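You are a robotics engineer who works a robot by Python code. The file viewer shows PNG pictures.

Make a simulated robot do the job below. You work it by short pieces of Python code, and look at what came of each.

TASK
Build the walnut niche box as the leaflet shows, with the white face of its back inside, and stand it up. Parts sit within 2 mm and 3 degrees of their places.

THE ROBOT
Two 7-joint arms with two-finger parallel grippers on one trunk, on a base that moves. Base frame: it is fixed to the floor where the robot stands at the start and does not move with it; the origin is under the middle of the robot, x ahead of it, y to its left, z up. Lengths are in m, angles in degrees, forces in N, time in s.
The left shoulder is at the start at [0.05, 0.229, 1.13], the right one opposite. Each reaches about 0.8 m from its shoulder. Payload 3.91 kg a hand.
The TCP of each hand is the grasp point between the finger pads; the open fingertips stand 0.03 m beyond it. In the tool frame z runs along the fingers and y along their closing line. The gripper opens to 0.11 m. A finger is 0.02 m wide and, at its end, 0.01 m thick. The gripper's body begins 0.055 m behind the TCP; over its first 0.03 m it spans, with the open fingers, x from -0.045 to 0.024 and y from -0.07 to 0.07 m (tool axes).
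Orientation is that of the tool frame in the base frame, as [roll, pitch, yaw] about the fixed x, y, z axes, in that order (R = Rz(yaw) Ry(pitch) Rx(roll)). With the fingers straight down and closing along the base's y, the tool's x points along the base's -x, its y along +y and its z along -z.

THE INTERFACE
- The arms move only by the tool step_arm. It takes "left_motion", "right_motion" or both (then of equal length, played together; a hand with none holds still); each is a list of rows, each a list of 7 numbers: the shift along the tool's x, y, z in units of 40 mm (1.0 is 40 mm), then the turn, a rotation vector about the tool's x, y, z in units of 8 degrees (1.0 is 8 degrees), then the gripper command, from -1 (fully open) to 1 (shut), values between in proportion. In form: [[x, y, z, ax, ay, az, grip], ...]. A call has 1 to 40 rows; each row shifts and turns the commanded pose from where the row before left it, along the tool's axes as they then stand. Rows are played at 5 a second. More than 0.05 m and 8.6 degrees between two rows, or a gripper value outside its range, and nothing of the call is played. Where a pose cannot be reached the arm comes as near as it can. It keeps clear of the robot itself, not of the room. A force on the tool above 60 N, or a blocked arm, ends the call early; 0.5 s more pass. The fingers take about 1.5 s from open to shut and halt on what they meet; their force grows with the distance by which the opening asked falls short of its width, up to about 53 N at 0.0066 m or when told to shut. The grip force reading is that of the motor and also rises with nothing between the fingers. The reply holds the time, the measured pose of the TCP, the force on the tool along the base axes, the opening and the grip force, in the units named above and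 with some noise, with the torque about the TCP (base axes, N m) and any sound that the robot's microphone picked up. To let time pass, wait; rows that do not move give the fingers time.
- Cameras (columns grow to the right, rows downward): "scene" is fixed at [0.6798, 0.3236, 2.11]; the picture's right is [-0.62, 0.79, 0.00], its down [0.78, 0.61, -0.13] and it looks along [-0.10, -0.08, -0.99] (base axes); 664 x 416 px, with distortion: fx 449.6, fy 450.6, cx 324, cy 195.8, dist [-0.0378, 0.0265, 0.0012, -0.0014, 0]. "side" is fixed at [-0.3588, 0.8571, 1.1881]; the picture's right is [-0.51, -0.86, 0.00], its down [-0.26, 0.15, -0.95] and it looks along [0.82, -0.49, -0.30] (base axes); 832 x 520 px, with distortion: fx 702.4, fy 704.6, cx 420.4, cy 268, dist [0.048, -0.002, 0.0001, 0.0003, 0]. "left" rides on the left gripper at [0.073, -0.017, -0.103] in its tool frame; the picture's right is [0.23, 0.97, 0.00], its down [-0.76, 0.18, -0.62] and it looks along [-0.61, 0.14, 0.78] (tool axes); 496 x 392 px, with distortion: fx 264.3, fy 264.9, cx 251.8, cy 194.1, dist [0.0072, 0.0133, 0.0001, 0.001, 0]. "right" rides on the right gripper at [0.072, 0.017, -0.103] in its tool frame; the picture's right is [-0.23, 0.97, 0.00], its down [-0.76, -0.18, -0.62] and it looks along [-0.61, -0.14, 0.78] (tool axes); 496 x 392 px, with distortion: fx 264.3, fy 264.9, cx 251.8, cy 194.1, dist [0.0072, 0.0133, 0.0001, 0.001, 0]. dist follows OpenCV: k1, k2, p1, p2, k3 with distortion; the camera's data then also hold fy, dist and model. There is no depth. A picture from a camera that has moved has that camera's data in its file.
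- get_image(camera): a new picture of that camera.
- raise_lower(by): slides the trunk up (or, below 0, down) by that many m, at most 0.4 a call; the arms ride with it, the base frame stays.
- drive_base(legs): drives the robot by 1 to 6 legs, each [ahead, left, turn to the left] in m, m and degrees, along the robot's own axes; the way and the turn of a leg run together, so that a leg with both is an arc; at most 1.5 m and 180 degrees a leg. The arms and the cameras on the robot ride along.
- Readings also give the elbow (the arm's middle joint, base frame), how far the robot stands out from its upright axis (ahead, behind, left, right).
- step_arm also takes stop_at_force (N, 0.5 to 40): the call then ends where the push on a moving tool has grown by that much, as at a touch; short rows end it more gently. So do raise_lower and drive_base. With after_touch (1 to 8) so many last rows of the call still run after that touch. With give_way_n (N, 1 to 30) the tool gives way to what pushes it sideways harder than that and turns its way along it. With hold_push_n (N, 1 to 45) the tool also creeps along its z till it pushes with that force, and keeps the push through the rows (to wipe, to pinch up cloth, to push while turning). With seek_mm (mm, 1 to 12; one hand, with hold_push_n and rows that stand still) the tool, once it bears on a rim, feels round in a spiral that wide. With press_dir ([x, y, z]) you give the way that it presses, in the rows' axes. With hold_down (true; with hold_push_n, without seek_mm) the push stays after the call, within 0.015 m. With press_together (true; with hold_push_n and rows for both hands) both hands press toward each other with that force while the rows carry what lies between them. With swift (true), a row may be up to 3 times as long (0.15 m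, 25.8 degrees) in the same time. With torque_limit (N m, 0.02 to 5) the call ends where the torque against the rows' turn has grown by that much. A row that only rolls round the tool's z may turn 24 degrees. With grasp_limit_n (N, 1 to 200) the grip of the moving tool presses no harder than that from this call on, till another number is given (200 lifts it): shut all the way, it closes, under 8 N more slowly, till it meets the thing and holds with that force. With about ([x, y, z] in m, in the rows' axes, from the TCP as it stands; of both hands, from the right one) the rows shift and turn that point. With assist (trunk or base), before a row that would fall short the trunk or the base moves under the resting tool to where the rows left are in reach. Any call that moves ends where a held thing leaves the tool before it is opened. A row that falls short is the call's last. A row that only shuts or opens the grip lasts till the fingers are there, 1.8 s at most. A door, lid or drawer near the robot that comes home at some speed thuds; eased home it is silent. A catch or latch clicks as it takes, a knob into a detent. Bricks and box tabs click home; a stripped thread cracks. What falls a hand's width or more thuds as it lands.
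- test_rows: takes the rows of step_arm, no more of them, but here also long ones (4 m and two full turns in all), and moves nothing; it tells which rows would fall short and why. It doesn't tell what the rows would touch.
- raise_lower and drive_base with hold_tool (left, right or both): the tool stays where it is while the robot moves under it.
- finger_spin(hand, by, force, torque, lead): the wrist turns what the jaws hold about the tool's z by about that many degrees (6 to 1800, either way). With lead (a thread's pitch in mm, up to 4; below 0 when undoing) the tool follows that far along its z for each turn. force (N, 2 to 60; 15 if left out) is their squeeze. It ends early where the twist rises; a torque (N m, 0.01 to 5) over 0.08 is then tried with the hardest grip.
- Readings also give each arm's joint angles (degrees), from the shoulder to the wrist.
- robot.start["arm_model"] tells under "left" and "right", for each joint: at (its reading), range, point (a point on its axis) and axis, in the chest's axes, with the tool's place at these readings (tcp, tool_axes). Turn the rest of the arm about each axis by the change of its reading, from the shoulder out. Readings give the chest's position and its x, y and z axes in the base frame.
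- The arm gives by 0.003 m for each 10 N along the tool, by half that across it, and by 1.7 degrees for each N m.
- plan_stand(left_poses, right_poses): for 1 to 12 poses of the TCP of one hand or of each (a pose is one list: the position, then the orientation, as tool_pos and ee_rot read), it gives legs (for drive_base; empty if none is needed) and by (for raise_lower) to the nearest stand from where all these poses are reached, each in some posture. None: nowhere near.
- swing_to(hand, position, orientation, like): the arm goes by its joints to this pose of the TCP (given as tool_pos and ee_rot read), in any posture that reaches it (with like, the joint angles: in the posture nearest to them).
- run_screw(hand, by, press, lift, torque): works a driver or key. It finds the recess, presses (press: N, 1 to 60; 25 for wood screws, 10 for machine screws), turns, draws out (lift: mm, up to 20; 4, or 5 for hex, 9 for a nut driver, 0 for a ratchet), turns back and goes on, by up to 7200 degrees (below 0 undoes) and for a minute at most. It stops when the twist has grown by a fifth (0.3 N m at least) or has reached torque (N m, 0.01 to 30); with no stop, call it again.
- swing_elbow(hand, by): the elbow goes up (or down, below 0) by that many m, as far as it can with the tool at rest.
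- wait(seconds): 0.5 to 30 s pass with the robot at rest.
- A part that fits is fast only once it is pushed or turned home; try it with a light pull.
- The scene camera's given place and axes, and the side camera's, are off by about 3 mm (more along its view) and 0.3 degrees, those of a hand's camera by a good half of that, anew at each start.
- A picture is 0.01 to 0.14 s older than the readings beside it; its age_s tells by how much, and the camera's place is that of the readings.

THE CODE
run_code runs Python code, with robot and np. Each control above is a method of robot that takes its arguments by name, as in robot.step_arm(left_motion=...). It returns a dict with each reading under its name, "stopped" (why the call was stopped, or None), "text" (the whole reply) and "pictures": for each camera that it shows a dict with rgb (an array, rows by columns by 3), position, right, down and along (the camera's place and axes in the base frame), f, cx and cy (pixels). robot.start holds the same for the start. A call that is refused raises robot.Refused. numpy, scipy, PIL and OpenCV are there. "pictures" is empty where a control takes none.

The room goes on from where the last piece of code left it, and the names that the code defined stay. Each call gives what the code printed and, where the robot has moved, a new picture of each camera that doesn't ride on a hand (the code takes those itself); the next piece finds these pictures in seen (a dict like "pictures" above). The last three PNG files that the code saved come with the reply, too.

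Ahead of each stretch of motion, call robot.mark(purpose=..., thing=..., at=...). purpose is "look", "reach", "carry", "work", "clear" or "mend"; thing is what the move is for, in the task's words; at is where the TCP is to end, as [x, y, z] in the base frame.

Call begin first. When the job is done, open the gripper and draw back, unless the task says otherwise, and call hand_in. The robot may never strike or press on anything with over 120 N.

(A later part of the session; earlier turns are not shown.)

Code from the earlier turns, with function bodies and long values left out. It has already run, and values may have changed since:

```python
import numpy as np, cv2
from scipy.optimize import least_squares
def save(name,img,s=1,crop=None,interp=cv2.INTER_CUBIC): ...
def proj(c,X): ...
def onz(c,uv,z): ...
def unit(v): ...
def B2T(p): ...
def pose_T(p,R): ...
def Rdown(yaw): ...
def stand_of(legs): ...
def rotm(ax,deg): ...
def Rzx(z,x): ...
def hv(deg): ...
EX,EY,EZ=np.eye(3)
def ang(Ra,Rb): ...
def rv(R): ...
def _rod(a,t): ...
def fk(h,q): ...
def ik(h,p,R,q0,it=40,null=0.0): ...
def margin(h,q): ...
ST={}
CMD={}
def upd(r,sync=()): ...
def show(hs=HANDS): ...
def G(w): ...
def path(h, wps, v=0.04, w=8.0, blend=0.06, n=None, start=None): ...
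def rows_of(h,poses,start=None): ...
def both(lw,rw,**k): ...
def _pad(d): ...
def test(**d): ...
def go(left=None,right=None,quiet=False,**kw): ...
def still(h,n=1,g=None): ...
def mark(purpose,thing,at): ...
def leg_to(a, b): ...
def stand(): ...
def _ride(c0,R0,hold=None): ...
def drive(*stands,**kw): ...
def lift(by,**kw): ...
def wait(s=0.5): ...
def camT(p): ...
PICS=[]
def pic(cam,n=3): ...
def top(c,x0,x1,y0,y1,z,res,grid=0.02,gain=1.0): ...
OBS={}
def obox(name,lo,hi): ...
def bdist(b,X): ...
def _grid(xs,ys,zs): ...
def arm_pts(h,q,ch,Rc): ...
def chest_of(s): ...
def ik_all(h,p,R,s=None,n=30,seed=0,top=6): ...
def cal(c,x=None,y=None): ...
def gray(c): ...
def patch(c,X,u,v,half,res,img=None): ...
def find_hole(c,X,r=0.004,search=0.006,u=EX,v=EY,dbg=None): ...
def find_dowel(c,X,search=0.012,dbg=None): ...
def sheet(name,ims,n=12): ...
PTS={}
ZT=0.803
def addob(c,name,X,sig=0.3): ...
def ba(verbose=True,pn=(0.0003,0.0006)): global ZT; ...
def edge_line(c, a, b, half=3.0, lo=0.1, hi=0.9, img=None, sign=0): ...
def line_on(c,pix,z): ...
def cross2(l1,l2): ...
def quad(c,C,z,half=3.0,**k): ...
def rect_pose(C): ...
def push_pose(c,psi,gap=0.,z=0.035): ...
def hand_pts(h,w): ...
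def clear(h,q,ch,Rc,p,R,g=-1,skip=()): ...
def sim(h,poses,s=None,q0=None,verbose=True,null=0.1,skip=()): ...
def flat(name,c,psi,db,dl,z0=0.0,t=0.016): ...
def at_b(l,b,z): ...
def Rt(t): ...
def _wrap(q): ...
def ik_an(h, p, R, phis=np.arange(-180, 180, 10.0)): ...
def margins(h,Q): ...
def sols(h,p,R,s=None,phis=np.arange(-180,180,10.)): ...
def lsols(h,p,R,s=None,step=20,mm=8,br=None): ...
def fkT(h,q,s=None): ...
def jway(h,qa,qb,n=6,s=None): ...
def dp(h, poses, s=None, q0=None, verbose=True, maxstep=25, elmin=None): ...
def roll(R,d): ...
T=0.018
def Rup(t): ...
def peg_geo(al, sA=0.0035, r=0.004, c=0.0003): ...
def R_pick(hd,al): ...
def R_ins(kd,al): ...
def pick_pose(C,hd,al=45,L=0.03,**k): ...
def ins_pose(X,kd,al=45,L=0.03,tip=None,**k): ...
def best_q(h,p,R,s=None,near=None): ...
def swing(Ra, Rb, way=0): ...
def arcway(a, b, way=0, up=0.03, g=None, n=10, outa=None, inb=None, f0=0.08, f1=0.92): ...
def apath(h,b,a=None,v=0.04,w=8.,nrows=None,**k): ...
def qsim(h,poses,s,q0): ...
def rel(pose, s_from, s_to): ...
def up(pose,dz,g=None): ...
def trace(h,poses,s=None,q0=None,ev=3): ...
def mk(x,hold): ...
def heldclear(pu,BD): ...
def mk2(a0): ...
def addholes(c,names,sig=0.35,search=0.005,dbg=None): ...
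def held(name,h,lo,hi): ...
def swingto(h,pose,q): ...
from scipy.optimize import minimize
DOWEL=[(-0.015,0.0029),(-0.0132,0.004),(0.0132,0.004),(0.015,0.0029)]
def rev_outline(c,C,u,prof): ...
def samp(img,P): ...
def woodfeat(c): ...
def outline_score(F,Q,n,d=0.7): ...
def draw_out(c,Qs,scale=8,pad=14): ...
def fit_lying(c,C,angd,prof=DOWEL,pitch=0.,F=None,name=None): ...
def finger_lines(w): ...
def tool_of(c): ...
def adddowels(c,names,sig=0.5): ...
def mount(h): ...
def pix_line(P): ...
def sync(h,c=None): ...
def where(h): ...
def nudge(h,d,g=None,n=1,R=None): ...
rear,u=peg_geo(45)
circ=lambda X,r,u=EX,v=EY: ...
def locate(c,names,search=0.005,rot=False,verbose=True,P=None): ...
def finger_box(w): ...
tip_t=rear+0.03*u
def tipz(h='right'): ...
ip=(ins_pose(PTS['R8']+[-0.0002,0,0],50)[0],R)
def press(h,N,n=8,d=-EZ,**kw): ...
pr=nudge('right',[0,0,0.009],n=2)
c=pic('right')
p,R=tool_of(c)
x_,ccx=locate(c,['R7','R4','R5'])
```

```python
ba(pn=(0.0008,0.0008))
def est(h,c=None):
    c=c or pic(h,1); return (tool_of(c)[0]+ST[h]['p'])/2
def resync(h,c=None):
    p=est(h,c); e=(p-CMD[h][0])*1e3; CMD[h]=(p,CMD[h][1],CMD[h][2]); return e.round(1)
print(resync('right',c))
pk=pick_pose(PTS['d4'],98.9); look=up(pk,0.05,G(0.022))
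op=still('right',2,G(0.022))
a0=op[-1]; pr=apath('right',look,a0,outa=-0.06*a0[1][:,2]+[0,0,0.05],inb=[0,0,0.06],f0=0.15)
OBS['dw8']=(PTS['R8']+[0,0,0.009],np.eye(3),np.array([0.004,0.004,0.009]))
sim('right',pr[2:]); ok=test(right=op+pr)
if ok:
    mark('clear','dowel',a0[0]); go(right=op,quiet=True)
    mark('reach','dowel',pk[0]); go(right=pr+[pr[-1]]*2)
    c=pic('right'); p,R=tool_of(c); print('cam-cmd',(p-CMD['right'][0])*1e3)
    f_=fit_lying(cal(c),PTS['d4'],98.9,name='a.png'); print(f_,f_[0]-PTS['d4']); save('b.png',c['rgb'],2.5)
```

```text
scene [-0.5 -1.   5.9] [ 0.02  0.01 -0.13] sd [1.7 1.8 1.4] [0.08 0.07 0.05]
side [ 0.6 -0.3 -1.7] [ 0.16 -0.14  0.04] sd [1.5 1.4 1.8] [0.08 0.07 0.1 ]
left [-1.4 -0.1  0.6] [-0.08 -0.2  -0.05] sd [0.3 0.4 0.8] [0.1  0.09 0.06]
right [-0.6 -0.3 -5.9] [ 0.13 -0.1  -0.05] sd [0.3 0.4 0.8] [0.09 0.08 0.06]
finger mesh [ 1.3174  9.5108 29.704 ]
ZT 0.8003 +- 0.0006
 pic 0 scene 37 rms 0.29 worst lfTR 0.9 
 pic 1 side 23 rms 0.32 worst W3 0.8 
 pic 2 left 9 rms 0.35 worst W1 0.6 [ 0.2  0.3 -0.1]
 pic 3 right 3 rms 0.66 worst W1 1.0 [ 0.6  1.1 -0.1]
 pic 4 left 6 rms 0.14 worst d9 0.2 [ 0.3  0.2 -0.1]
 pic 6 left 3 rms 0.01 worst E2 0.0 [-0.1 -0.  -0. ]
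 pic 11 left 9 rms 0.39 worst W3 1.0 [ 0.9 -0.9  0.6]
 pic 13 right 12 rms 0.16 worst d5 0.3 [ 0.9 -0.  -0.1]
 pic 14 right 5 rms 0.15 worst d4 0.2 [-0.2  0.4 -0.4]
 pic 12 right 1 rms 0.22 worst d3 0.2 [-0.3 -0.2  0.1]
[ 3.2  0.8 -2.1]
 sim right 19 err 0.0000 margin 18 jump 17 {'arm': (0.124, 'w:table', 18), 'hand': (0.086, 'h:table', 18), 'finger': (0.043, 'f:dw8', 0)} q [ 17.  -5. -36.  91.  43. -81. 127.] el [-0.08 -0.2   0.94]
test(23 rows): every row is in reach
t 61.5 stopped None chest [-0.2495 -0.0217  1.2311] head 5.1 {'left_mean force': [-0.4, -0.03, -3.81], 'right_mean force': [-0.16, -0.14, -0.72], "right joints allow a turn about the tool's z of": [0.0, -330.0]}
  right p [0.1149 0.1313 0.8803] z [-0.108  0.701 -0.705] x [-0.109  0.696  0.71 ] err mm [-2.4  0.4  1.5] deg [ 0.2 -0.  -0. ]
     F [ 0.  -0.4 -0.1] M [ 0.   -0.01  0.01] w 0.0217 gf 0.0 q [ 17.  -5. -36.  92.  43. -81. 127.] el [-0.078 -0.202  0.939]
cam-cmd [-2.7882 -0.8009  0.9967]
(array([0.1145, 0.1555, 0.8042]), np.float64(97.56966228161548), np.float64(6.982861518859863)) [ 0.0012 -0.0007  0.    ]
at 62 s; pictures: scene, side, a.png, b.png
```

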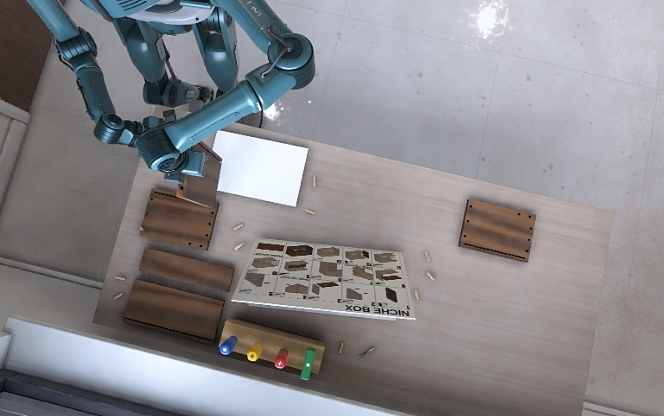

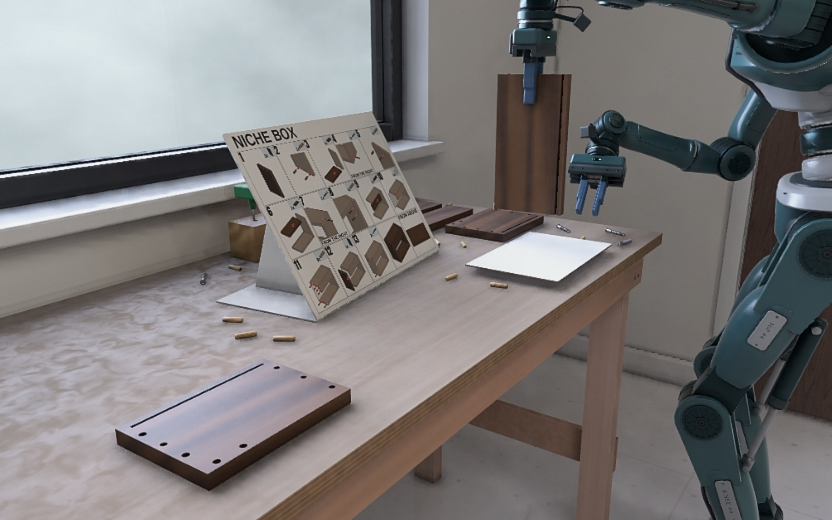

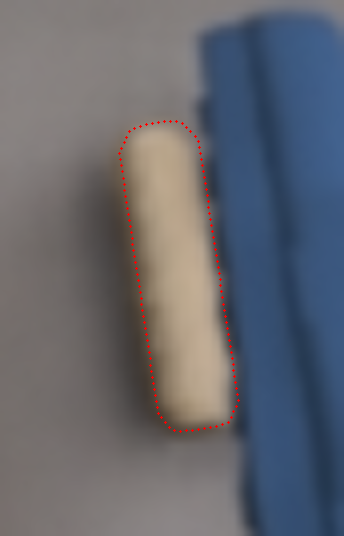

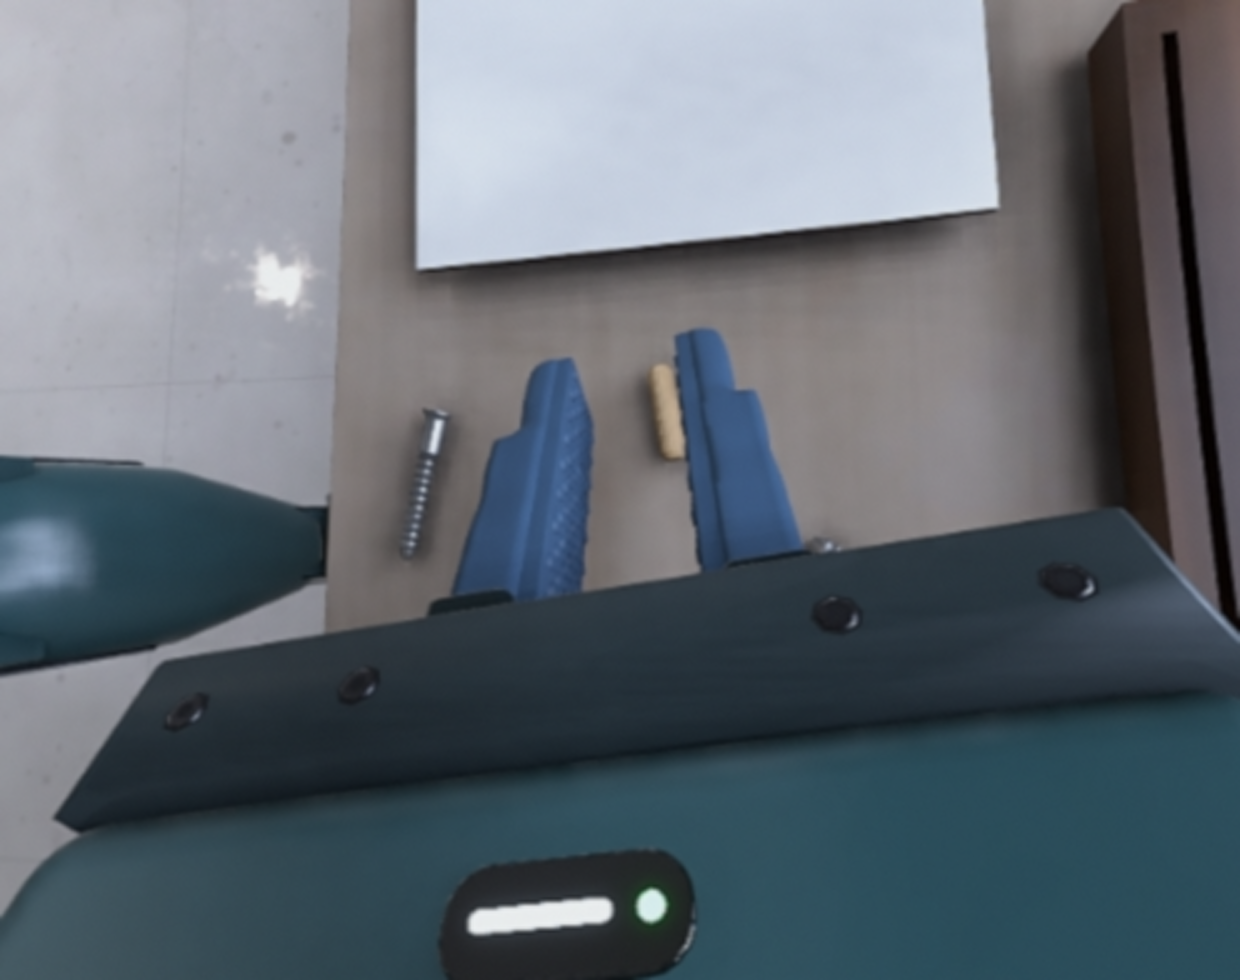

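```python
def rebase(h,c,zw=0.35):
    # x,y from the picture's frame (so that moves measured in it are right), z blended
    p,R=tool_of(c); z=(1-2*zw)*CMD[h][0][2]+zw*(p[2]+ST[h]['p'][2]); CMD[h]=(np.array([p[0],p[1],z]),CMD[h][1],CMD[h][2])
rebase('right',c)
C=f_[0].copy(); pk=pick_pose(C,98.2,sA=0.003,c=0.0)
pr=path('right',[up(pk,0.012,G(0.02)),up(pk,0.0,G(0.017))],v=0.018,blend=0.01)
go(right=pr+[pr[-1]]*2)
c=pic('right'); p,R=tool_of(c); f_=fit_lying(cal(c),C,98.2,name='a.png'); rear,u=peg_geo(45,sA=0.003,c=0.)
e_=f_[0]-(p+R@(rear+0.015*u)); print('dowel - wanted: along %.1f lateral %.1f up %.1f'%(e_@hv(98.2)*1e3,e_@hv(188.2)*1e3,e_[2]*1e3),f_[1])
```

```text
t 62.8 stopped None chest [-0.2498 -0.0218  1.2311] head 5.1 {'left_mean force': [-0.06, -0.22, -3.6], 'right_mean force': [-0.24, -0.54, 1.11], "right joints allow a turn about the tool's z of": [0.0, -320.0]}
  right p [0.1192 0.13   0.8274] z [-0.102  0.703 -0.703] x [-0.101  0.696  0.711] err mm [ 0.9  0.3 -1.1] deg [0.3 0.  0. ]
     F [-0.9  0.3  1.1] M [0.03 0.01 0.01] w 0.0173 gf 0.0 q [ 15.  -5. -36.  84.  44. -74. 120.] el [-0.086 -0.198  0.937]
dowel - wanted: along -0.1 lateral 1.0 up 0.8 99.32900314472685
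at 63 s; pictures: scene, side, a.png
```

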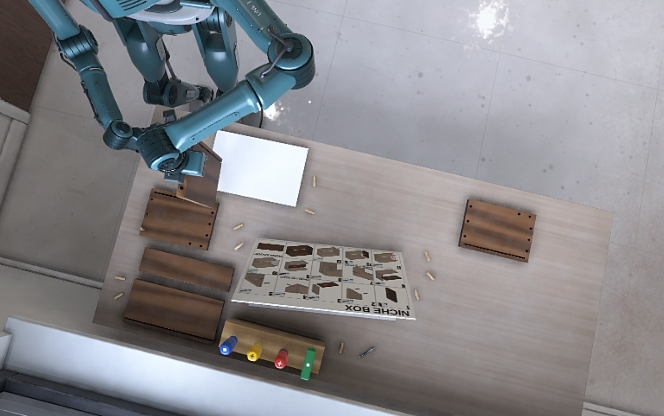

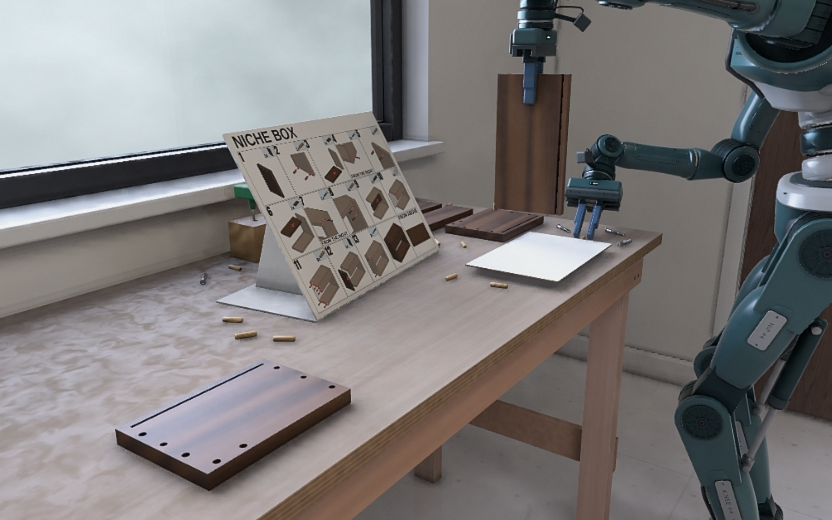

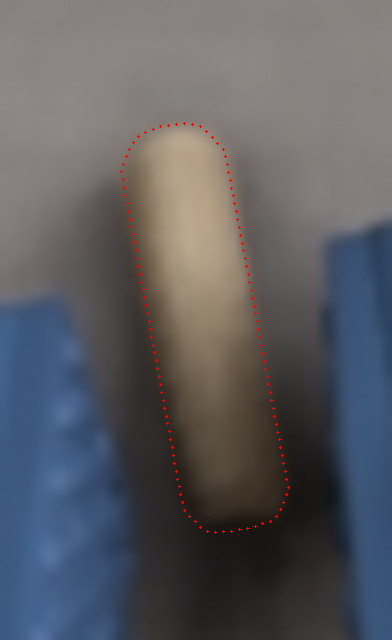

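```python
go(right=still('right',2,1.0))
ip=ins_pose(PTS['R6']+[0.001,0.001,0],50,sA=0.003,c=0.); pre=up(ip,0.012,1.0)
pr=apath('right',pre,outa=[0,0,0.07],inb=[0,0,0.06]); sim('right',pr[1:]); ok=test(right=pr)
if ok and ST['right']['w']>0.005:
    mark('carry','dowel',up(ip,-0.013)[0]); go(right=pr+[pr[-1]]*2)
    c=pic('right'); l_=pic('left'); p,R=tool_of(c); cc=cal(c); print((p-pre[0])*1e3)
    save('a.png',draw_out(cc,[rev_outline(cc,p+R@(rear+0.015*u),R@u,DOWEL)[0],proj(cc,circ(PTS['R6'],0.004)),rev_outline(cc,PTS['R8']+[0,0,0.002],EZ,DOWEL)[0]],7,25))
    save('b.png',l_['rgb'],7,(60,30,260,180))
```

```text
t 63.6 stopped None chest [-0.2495 -0.0217  1.231 ] head 5.1 {'left_mean force': [-0.16, 0.05, -4.13], 'right_mean force': [-0.48, -0.03, 1.51], "right joints allow a turn about the tool's z of": [0.0, -320.0]}
  right p [0.1196 0.1299 0.8274] z [-0.102  0.703 -0.703] x [-0.101  0.696  0.711] err mm [ 1.3  0.3 -1.1] deg [0.3 0.  0. ]
     F [ 0.5 -0.2  1.3] M [-0.01 -0.   -0.02] w 0.0059 gf 53.2 q [ 15.  -5. -35.  84.  44. -74. 120.] el [-0.086 -0.198  0.937]
 sim right 19 err 0.0000 margin 21 jump 6 {'arm': (0.103, 'w:table', 0), 'hand': (0.061, 'h:table', 0), 'finger': (0.025, 'f:sideR', 18)} q [ 47.  21. -74.  89.  32. -45.  26.] el [ 0.05 -0.32  1.03]
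test(20 rows): every row is in reach
t 68.1 stopped None chest [-0.2495 -0.0217  1.2312] head 5.1 {'left_mean force': [-0.23, -0.3, -4.75], 'right_mean force': [0.08, 0.18, -0.5], "right joints allow a turn about the tool's z of": [130.0, -300.0]}
  right p [0.2618 0.0528 0.871 ] z [ 0.457  0.543 -0.705] x [-0.453 -0.54  -0.71 ] err mm [ 1.9 -0.3 -0.4] deg [ 0.1 -0.2 -0. ]
     F [-0.3 -0.4  0.4] M [ 0.04 -0.02  0.01] w 0.0059 gf 52.7 q [ 43.  20. -68.  89.  32. -47.  20.] el [ 0.032 -0.316  1.018]
[ 0.5596  0.1374 -0.0771]
at 68 s; pictures: scene, side, a.png, b.png
```

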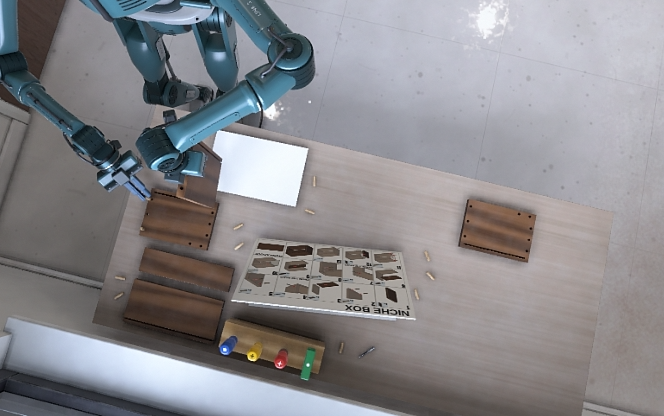

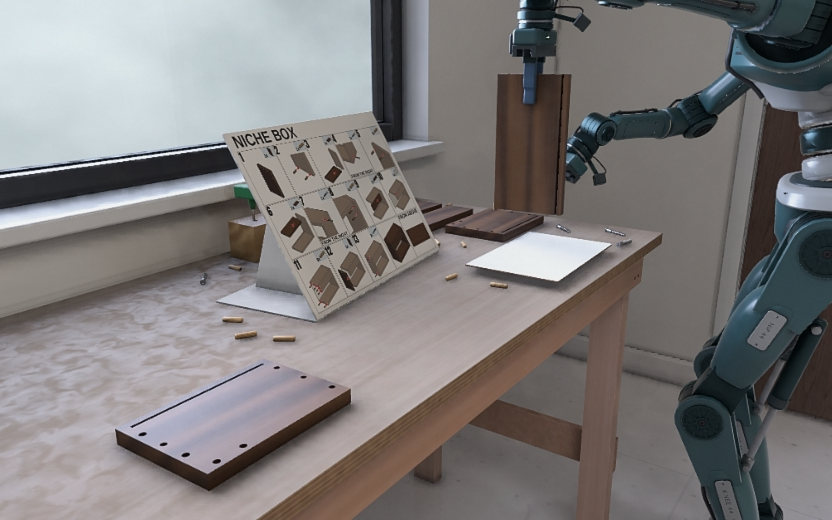

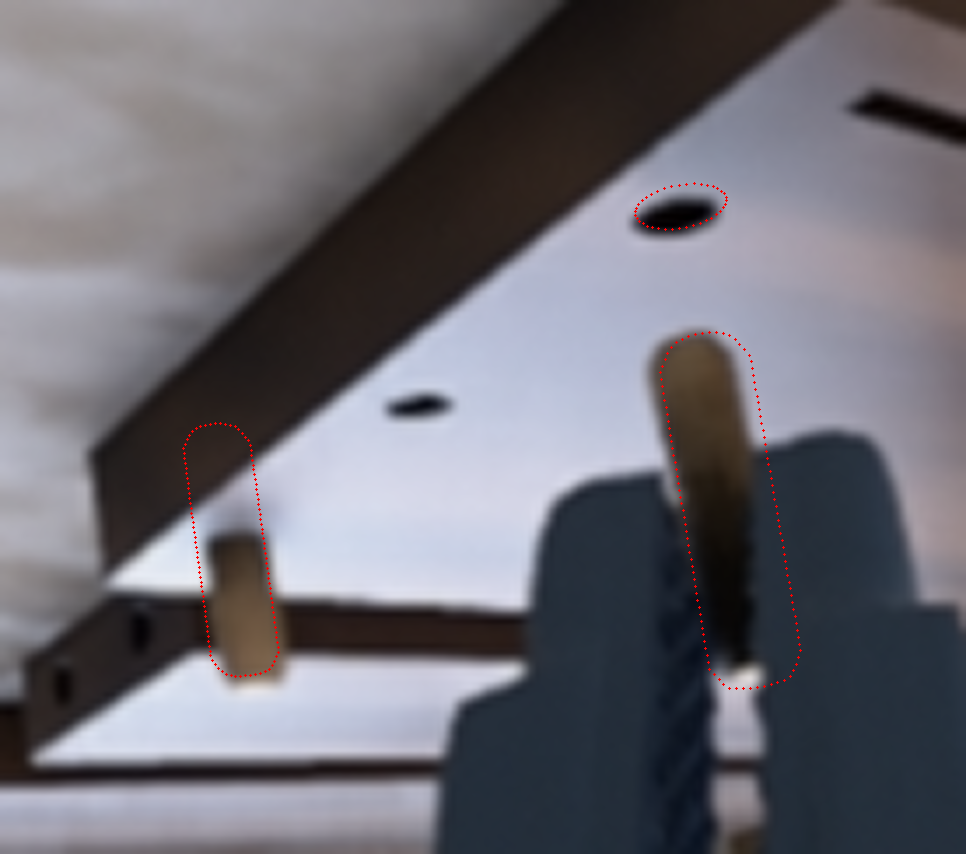

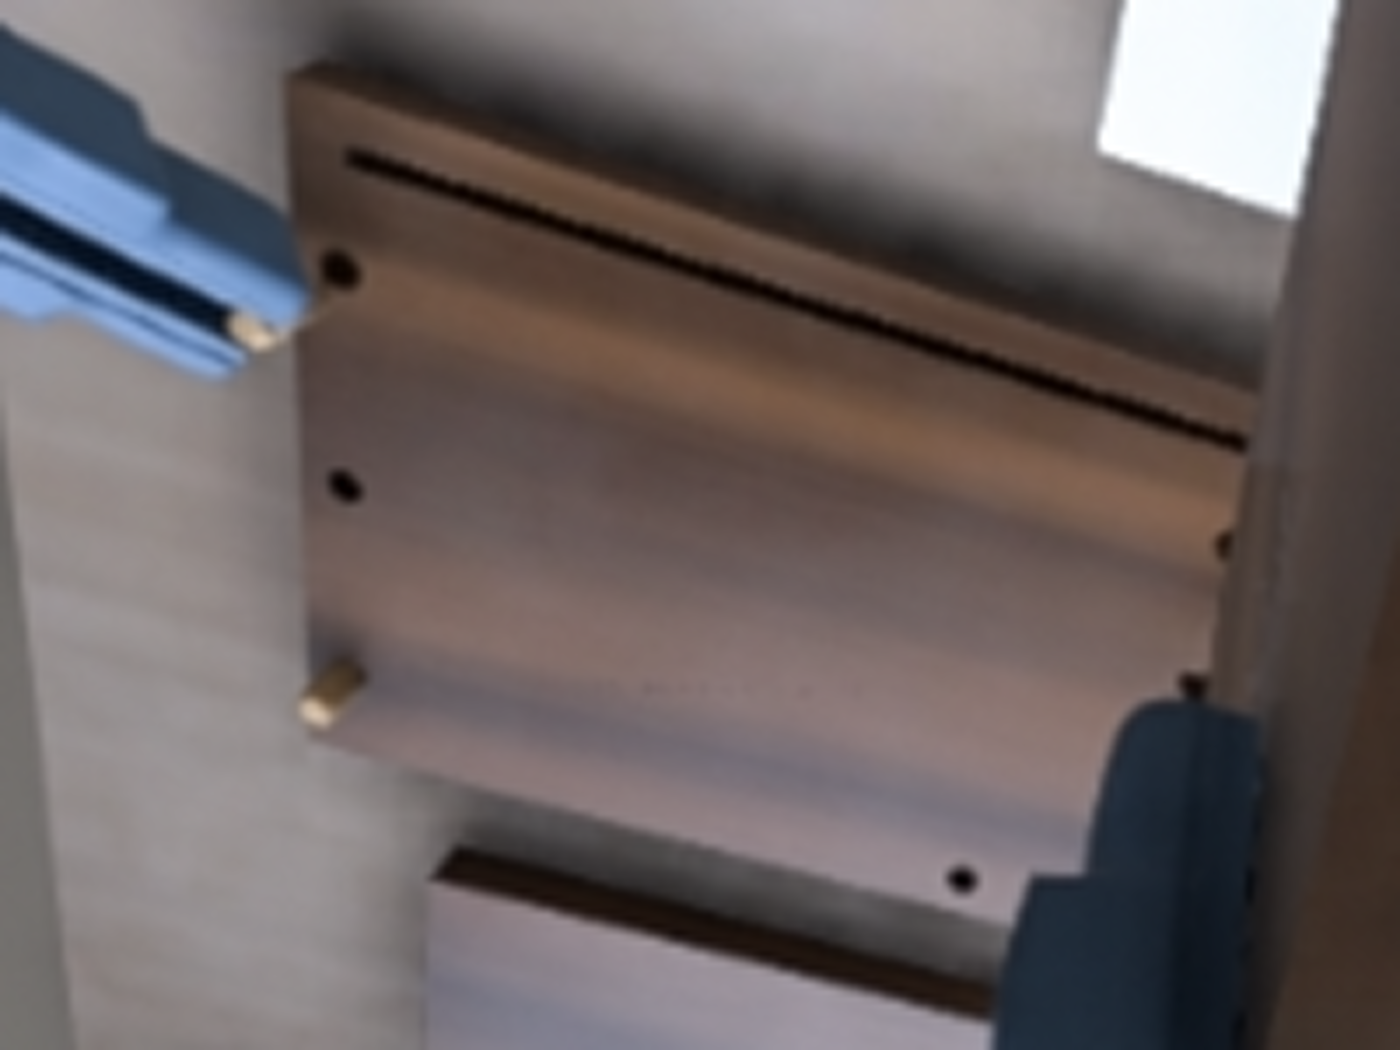

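```python
# side panel model: (depth from the back edge, height from the bottom edge)
SIDE={'1':(0.032,0.191),'2':(0.065,0.191),'3':(0.098,0.191),'4':(0.131,0.182),'5':(0.131,0.150),'6':(0.032,0.009),'7':(0.076,0.009),'8':(0.120,0.009)}
def side_pts(o,psi,z,sgn=1): return {k:np.array([o[0],o[1],z])+a_*hv(psi)+sgn*b_*hv(psi+90) for k,(a_,b_) in SIDE.items()}
def fit_side(c,o,psi,z,names,sgn=1,search=0.005,zsd=0.0008,psd=2.0,verbose=True):
    cc=cal(c); P=side_pts(o,psi,z,sgn); uv=np.array([proj(cc,find_hole(cc,P[n],search=search)[0]) for n in names])
    def res(x):
        P=side_pts(o+x[:2],psi+x[3]*300,z+x[2],sgn); return np.r_[((proj(cc,np.array([P[n] for n in names]))-uv)/0.2).ravel(),x[2]/zsd,x[3]*300/psd,x[:2]/0.01]
    s=least_squares(res,np.zeros(4),x_scale=1e-3,loss='soft_l1'); sd=np.sqrt(np.diag(np.linalg.inv(s.jac.T@s.jac))); x=s.x
    if verbose: print(c['name'],'o',o+x[:2],'psi %.2f'%(psi+x[3]*300),'dz %.1f'%(x[2]*1e3),'sd',(sd*[1e3,1e3,1e3,300]).round(2),'res px',(np.abs(s.fun[:2*len(names)]).reshape(-1,2).max(1)*0.2).round(1))
    return o+x[:2],psi+x[3]*300,z+x[2]
def zuv(x,y,s,x0,y0): return np.array([(x+0.5)/s-0.5+x0,(y+0.5)/s-0.5+y0])
oR=PTS['R6'][:2]-[0.032,0.009]
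print(oR); fl0=fit_side(PICS[11],oR,0,ZT+T,'6785'); fl=fit_side(l_,oR,0,ZT+T,'675')
fr=fit_side(c,oR+[0.002,0.001],fl[1]-fl0[1]+0.05,ZT+T,'67',psd=0.2,search=0.008)
Hl=side_pts(*fl)['6']; Hr=side_pts(*fr)['6']
tipr=p+R@(rear+0.03*u); print('right view: model tip - hole',(tipr-Hr)*1e3)
topl=onz(cal(l_),zuv(247,328,7,60,30),Hl[2]+(tipr-Hr)[2]+0.03); print('left view: top - hole',(topl-Hl)*1e3,'along k',(topl-Hl)@hv(50)*1e3)
def fit_held(c,rear,u,L=0.03,prof=DOWEL,free=0.011,name=None):
    # the held peg's lateral lean and axial place, from the outline of its free end
    cc=cal(c); p,R=tool_of(c); F=woodfeat(c); g=rear+0.004*u
    def pose(x):
        uu=unit(u+np.array([0,x[0]*0.03,0])); return g+(L/2-0.004+x[1]*1e-3)*uu+np.array([0,x[2]*1e-3,0]),uu
    t0=proj(cc,p+R@(rear+L*u)); t1=proj(cc,p+R@(rear+(L-free)*u)); d=unit(t0-t1)
    def f(x):
        C,uu=pose(x); Q,n=rev_outline(cc,p+R@C,R@uu,prof); w=np.clip((Q-t1)@d/2,0,1)
        s=np.sqrt(np.linalg.norm(samp(F,Q-0.7*n)-samp(F,Q+0.7*n),axis=1)+4); return -(w*s).sum()/w.sum()+0.3*x[2]**2+0.02*x[1]**2
    r=min((minimize(f,x0,method='Nelder-Mead',options=dict(xatol=0.02,fatol=1e-4,initial_simplex=np.array(x0)+np.vstack([np.zeros(3),0.6*np.eye(3)]))) for x0 in ([0,0,0],[1,0,0],[-1,0,0],[0,1,0],[0,-1,0])),key=lambda r:r.fun)
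    C,uu=pose(r.x)
    if name: save(name,draw_out(cc,[rev_outline(cc,p+R@C,R@uu,prof)[0]],9,10))
    print('held: lean %.1f deg axial %.1f lateral %.1f mm'%(np.degrees(r.x[0]*0.03),r.x[1],r.x[2]))
    return C+L/2*uu,uu
tip_t,u_t=fit_held(c,rear,u,name='a.png'); print((p+R@tip_t-Hr)*1e3,(p+R@tip_t-Hr)@hv(50)*1e3,(p+R@tip_t-Hr)@hv(140)*1e3)
```

```text
[0.2425 0.0618]
left o [0.2438 0.0604] psi -0.09 dz 0.1 sd [0.34 0.33 0.6  0.14] res px [0.  0.  0.1 0.1]
left o [0.2456 0.0603] psi 0.59 dz 0.2 sd [0.36 0.34 0.61 0.15] res px [0. 0. 0.]
right o [0.2435 0.0616] psi 0.69 dz 0.4 sd [0.78 0.73 0.46 0.18] res px [0. 0.]
right view: model tip - hole [ 0.5808  0.9834 11.5266]
left view: top - hole [-0.1932  0.9242 41.5266] along k 0.5837495711029841
held: lean -3.2 deg axial 0.1 lateral 0.0 mm
[ 1.6633  0.0806 11.4312] 1.130884976243683 -1.222400363433579
at 68 s; pictures: a.png
```

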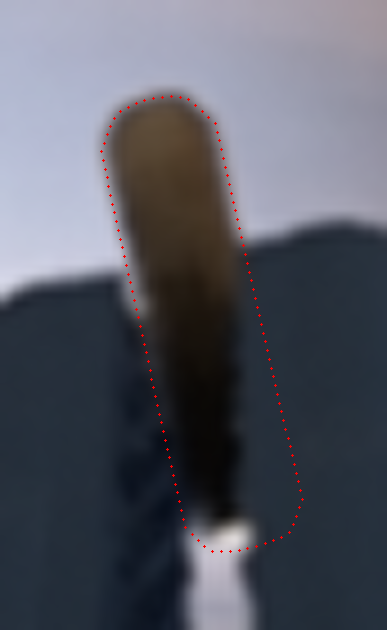

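```python
def align(a,b):
    ax=np.cross(a,b); s=np.linalg.norm(ax); return _rod(ax/s,np.arctan2(s,a@b)) if s>1e-9 else np.eye(3)
CMD['right']=(p.copy(),CMD['right'][1],1.0)
Rn=align(CMD['right'][1]@u_t,-EZ)@CMD['right'][1]; Hh=Hr+0.0003*hv(50)
def tip_at(X,Rn,g=1.0): return (np.asarray(X)-Rn@tip_t,Rn,g)
pr=[tip_at(Hh+[0,0,z],Rn) for z in (0.008,0.005,0.003,0.0015,0,-0.0015,-0.003,-0.005,-0.005,-0.005)]
mark('work','dowel',tip_at(Hh-[0,0,0.013],Rn)[0]); go(right=pr)
c=pic('right'); print((est('right',c)+ST['right']['R']@tip_t-Hh)*1e3); save('a.png',c['rgb'],6,(190,70,310,190))
```

```text
t 70.2 stopped None chest [-0.2497 -0.0219  1.2313] head 5.0 {'left_mean force': [-0.22, -0.22, -3.79], 'right_mean force': [-0.06, -1.59, 2.63], "right joints allow a turn about the tool's z of": [140.0, -310.0]}
  right p [0.2607 0.0518 0.8554] z [ 0.427  0.568 -0.704] x [-0.485 -0.513 -0.708] err mm [ 0.  -0.3  0.5] deg [ 0.2 -0.1 -0.1]
     F [-0.5 -2.1  2.8] M [ 0.02 -0.03 -0.01] w 0.0059 gf 53.5 q [ 42.  20. -68.  86.  36. -44.  19.] el [ 0.032 -0.315  1.015]
[ 0.2717 -0.0095 -5.2855]
at 70 s; pictures: scene, side, a.png
```

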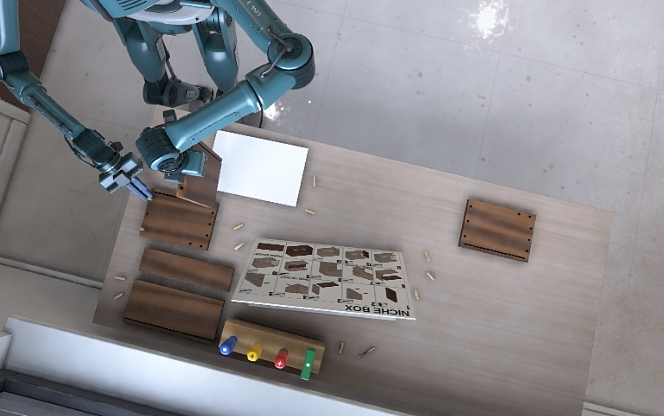

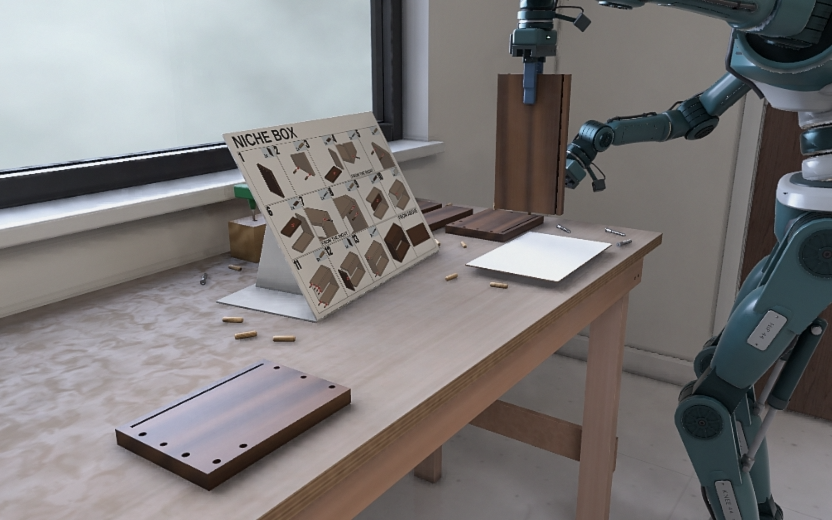

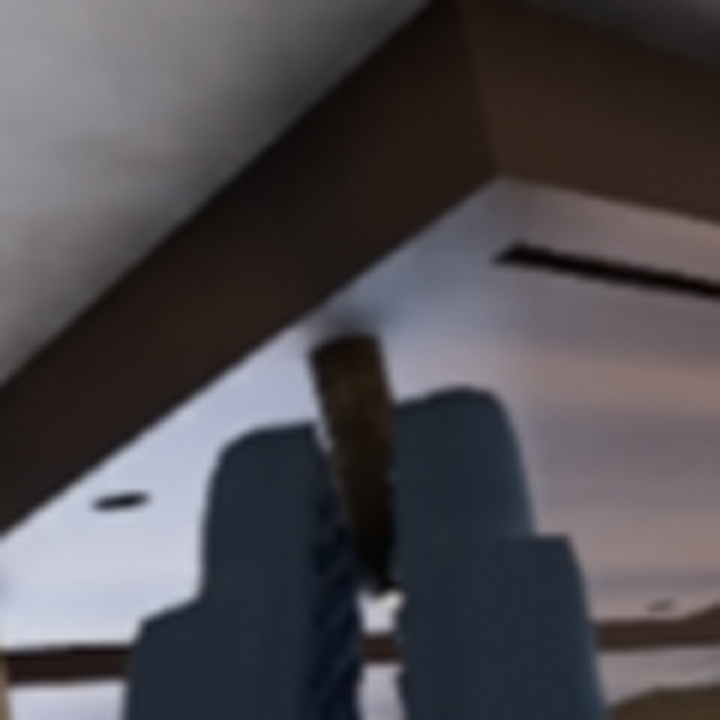

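```python
def pr_at(d,k): return tip_at(Hh-EZ*d-hv(k)*0.22*max(0,d-0.011),Rn)
for ds in ((0.008,0.011,0.014,0.017,0.019,0.019,0.019),(0.022,0.025,0.027,0.027,0.027)):
    go(right=[pr_at(d,50) for d in ds])
    c=pic('right'); print((est('right',c)+ST['right']['R']@tip_t-Hh)*1e3)
save('a.png',c['rgb'],6,(190,70,310,190))
```

```text
t 71.8 stopped None chest [-0.2509 -0.0217  1.2297] head 5.1 {'left_mean force': [-0.14, -0.25, -4.36], 'right_mean force': [0.65, -0.94, 13.76], "right joints allow a turn about the tool's z of": [130.0, -310.0]}
  right p [0.2615 0.0509 0.8495] z [ 0.435  0.578 -0.69 ] x [-0.473 -0.506 -0.722] err mm [2.  0.1 8.6] deg [ 0.9 -0.9  0. ]
     F [ 0.7 -0.7 12.4] M [ 0.14 -0.27 -0.04] w 0.0059 gf 53.2 q [ 41.  20. -68.  85.  35. -41.  18.] el [ 0.027 -0.315  1.009]
[  1.033   -0.2311 -10.336 ]
t 72.9 stopped None chest [-0.2514 -0.0218  1.2297] head 5.1 {'left_mean force': [-0.1, 0.22, -4.61], 'right_mean force': [1.06, 0.36, 20.14], "right joints allow a turn about the tool's z of": [130.0, -310.0]}
  right p [0.2622 0.0516 0.8469] z [ 0.439  0.581 -0.685] x [-0.465 -0.506 -0.727] err mm [ 3.8  2.3 14. ] deg [ 1.  -1.4  0.3]
     F [ 1.4 -0.3 21. ] M [-0.15 -0.27 -0.04] w 0.0063 gf 52.9 q [ 40.  20. -68.  84.  34. -40.  18.] el [ 0.025 -0.314  1.01 ]
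[  1.7016   0.5767 -13.259 ]
at 73 s; pictures: scene, side, a.png
```

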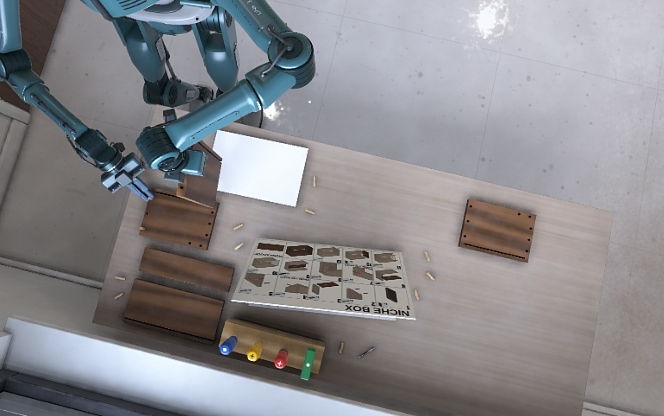

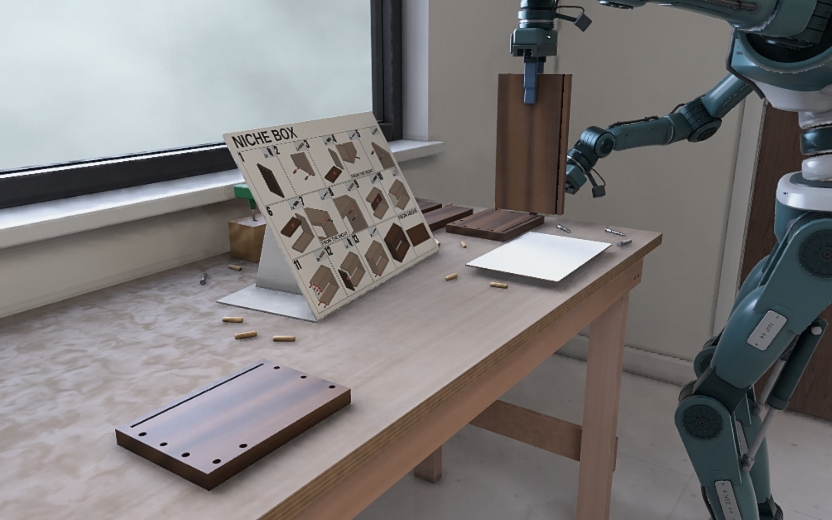

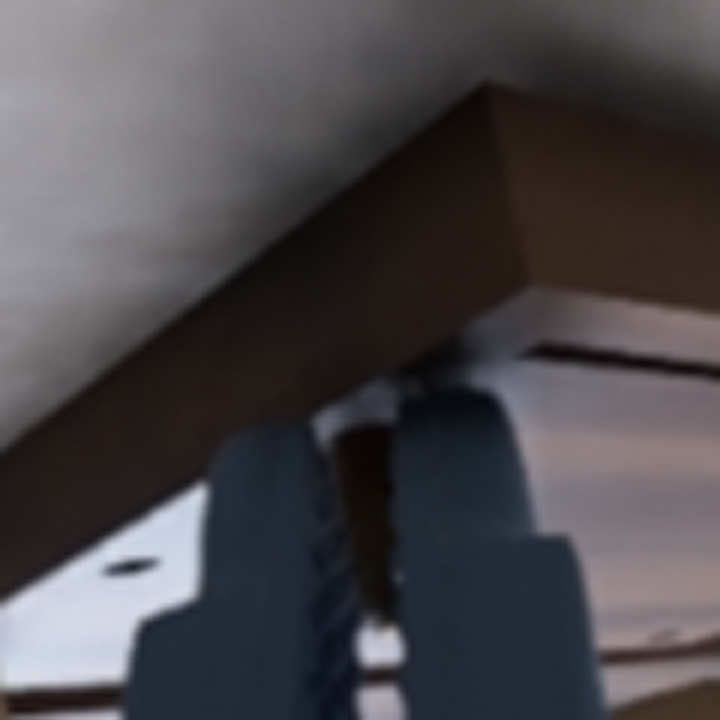

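```python
Bt=np.array([0.0095,0,0.0297]); R0=R_ins(50,45)
def B_at(X,g): return (np.asarray(X)-R0@Bt,R0,g)
Ht=Hh+0.001*hv(50)
a0=pr_at(0.0125,50); a1=(a0[0],a0[1],G(0.015))
pr=[pr_at(0.02,50),a0,a1]+path('right',[up(a1,0.02),B_at(Ht+[0,0,0.026],G(0.012))],start=a1,v=0.015,blend=0.005)+[B_at(Ht+[0,0,0.025],1.0)]*2
mark('work','dowel',B_at(Ht+[0,0,0.017],1)[0]); go(right=pr)
c=pic('right'); l_=pic('left'); p,R=tool_of(c); cc=cal(c); print((est('right',c)+R@Bt-Ht)*1e3)
save('a.png',draw_out(cc,[rev_outline(cc,Hh+[0,0,0.005],EZ,DOWEL)[0]],8,45)); save('b.png',l_['rgb'],9,(60,30,160,130))
```

```text
t 75.5 stopped None chest [-0.2498 -0.0219  1.231 ] head 5.1 {"right joints allow a turn about the tool's z of": [130.0, -300.0]}
  right p [0.2682 0.0614 0.8715] z [ 0.452  0.544 -0.707] x [-0.454 -0.542 -0.707] err mm [1.1 0.4 0.1] deg [0.1 0.1 0.2]
     F [ 0.3 -0.7 -0.3] M [-0.01  0.   -0.03] w 0.0 gf 41.4 q [ 44.  18. -68.  86.  33. -47.  19.] el [ 0.035 -0.306  1.019]
[ 0.4206  0.0384 25.8903]
at 76 s; pictures: scene, side, a.png, b.png
```

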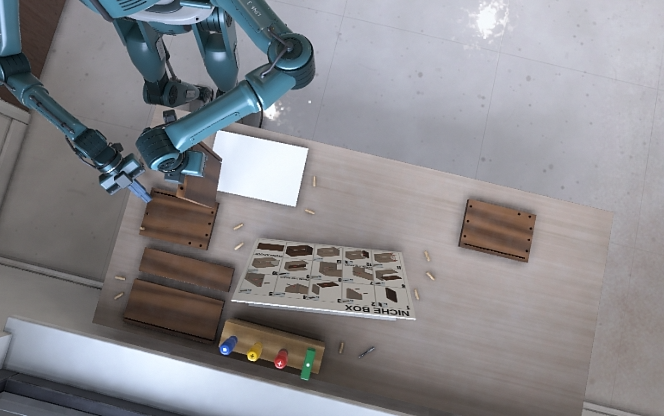

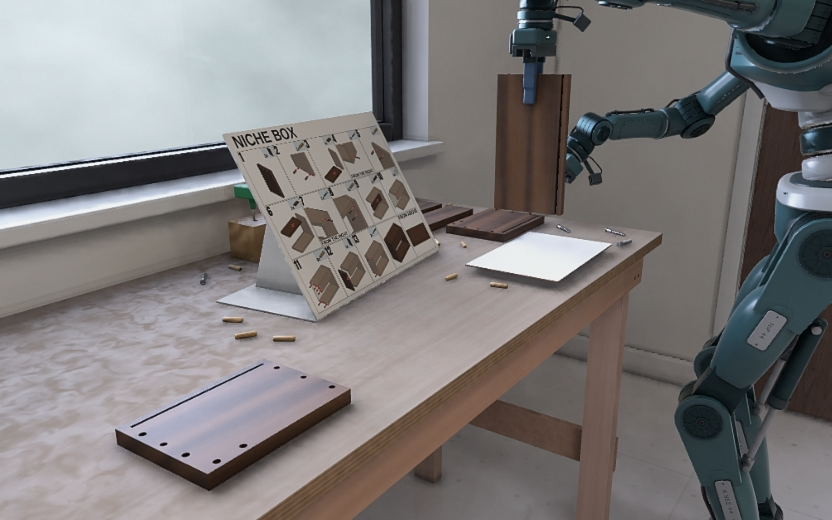

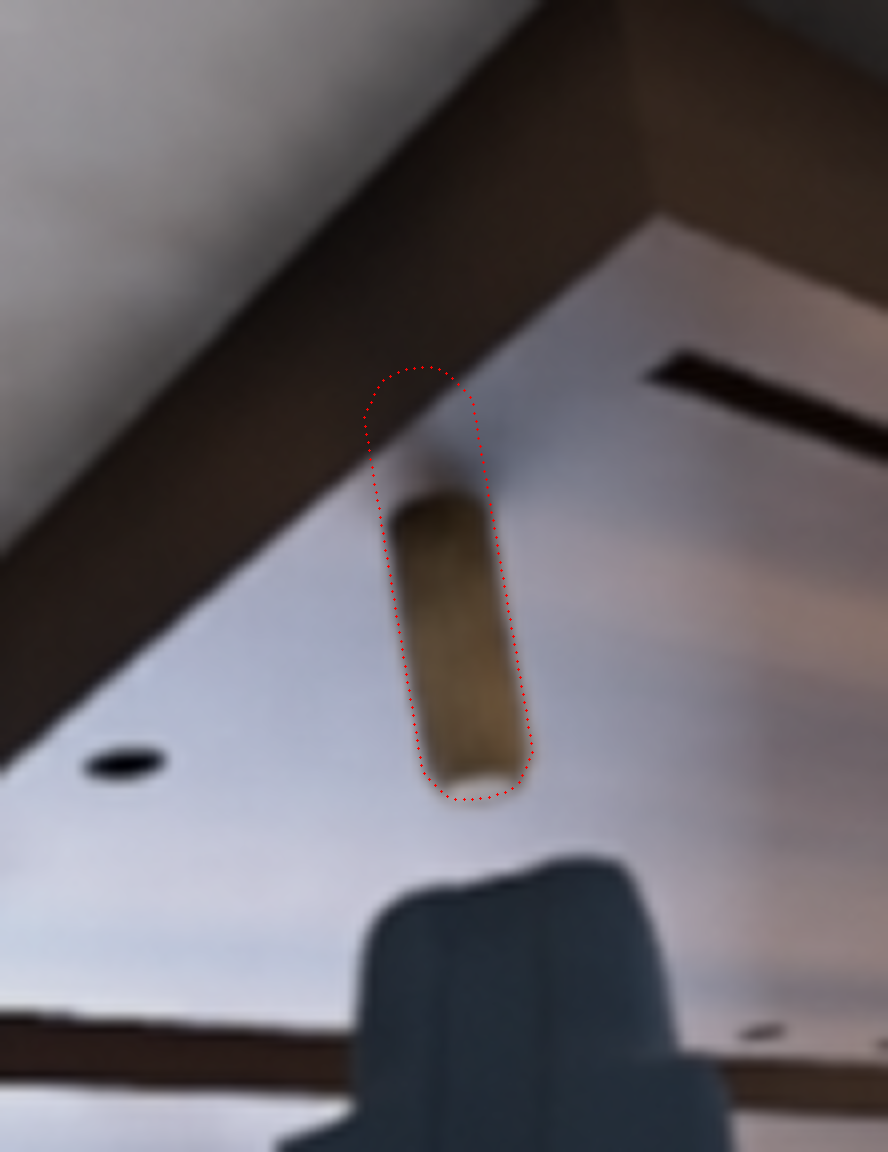

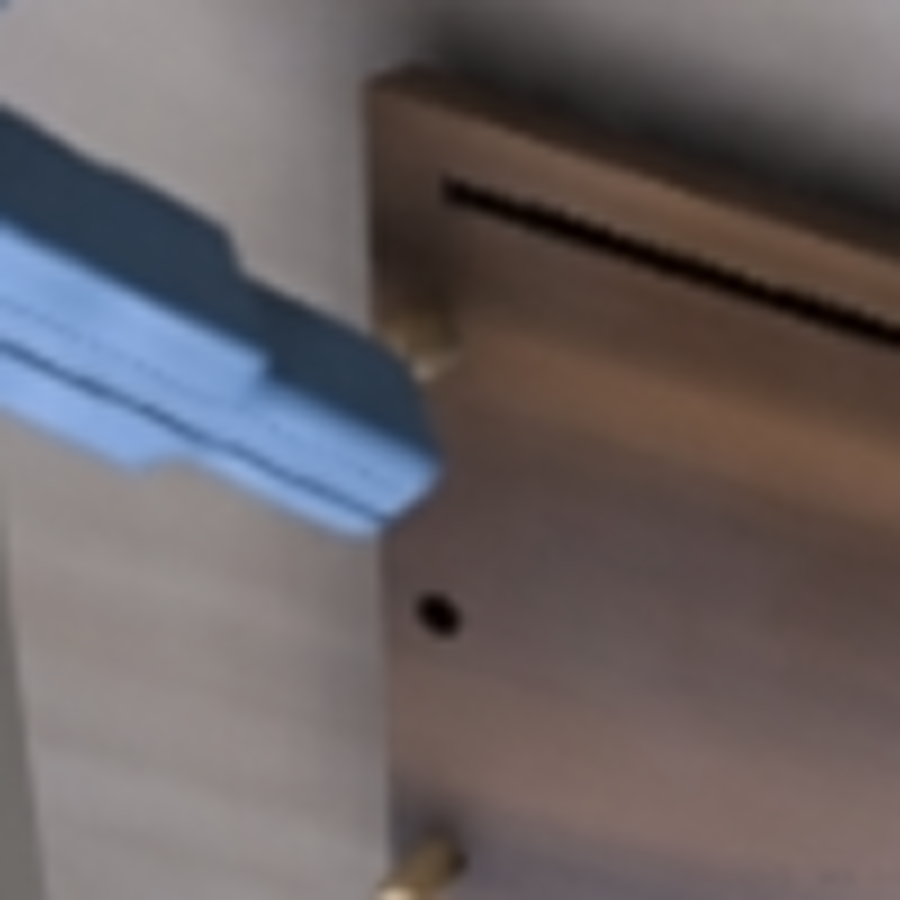

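```python
def bp(z): return B_at(Ht-0.0005*hv(50)+EZ*z-hv(50)*0.2*max(0,0.02-z),1.0)
go(right=[bp(z) for z in (0.022,0.019,0.015,0.011,0.007,0.003,-0.001,-0.001,-0.001)])
c=pic('right'); p,R=tool_of(c); cc=cal(c); print((est('right',c)+R@Bt-Ht)*1e3)
save('a.png',draw_out(cc,[rev_outline(cc,Hh+[0,0,0.002],EZ,DOWEL)[0]],8,45))
```

```text
t 77.4 stopped None chest [-0.2525 -0.022   1.2311] head 5.1 {'left_mean force': [0.28, 0.42, -3.98], 'right_mean force': [0.2, -2.57, 28.93], "right joints allow a turn about the tool's z of": [130.0, -300.0]}
  right p [0.2685 0.0604 0.8629] z [ 0.473  0.564 -0.677] x [-0.432 -0.521 -0.736] err mm [ 4.4  3.  17.5] deg [ 1.8 -1.6  0.2]
     F [-1.4 -2.2 28.3] M [ 0.27 -0.29 -0.05] w 0.0 gf 40.2 q [ 42.  18. -68.  85.  31. -43.  19.] el [ 0.031 -0.309  1.011]
[ 0.883   0.0653 16.7368]
at 77 s; pictures: scene, side, a.png
```

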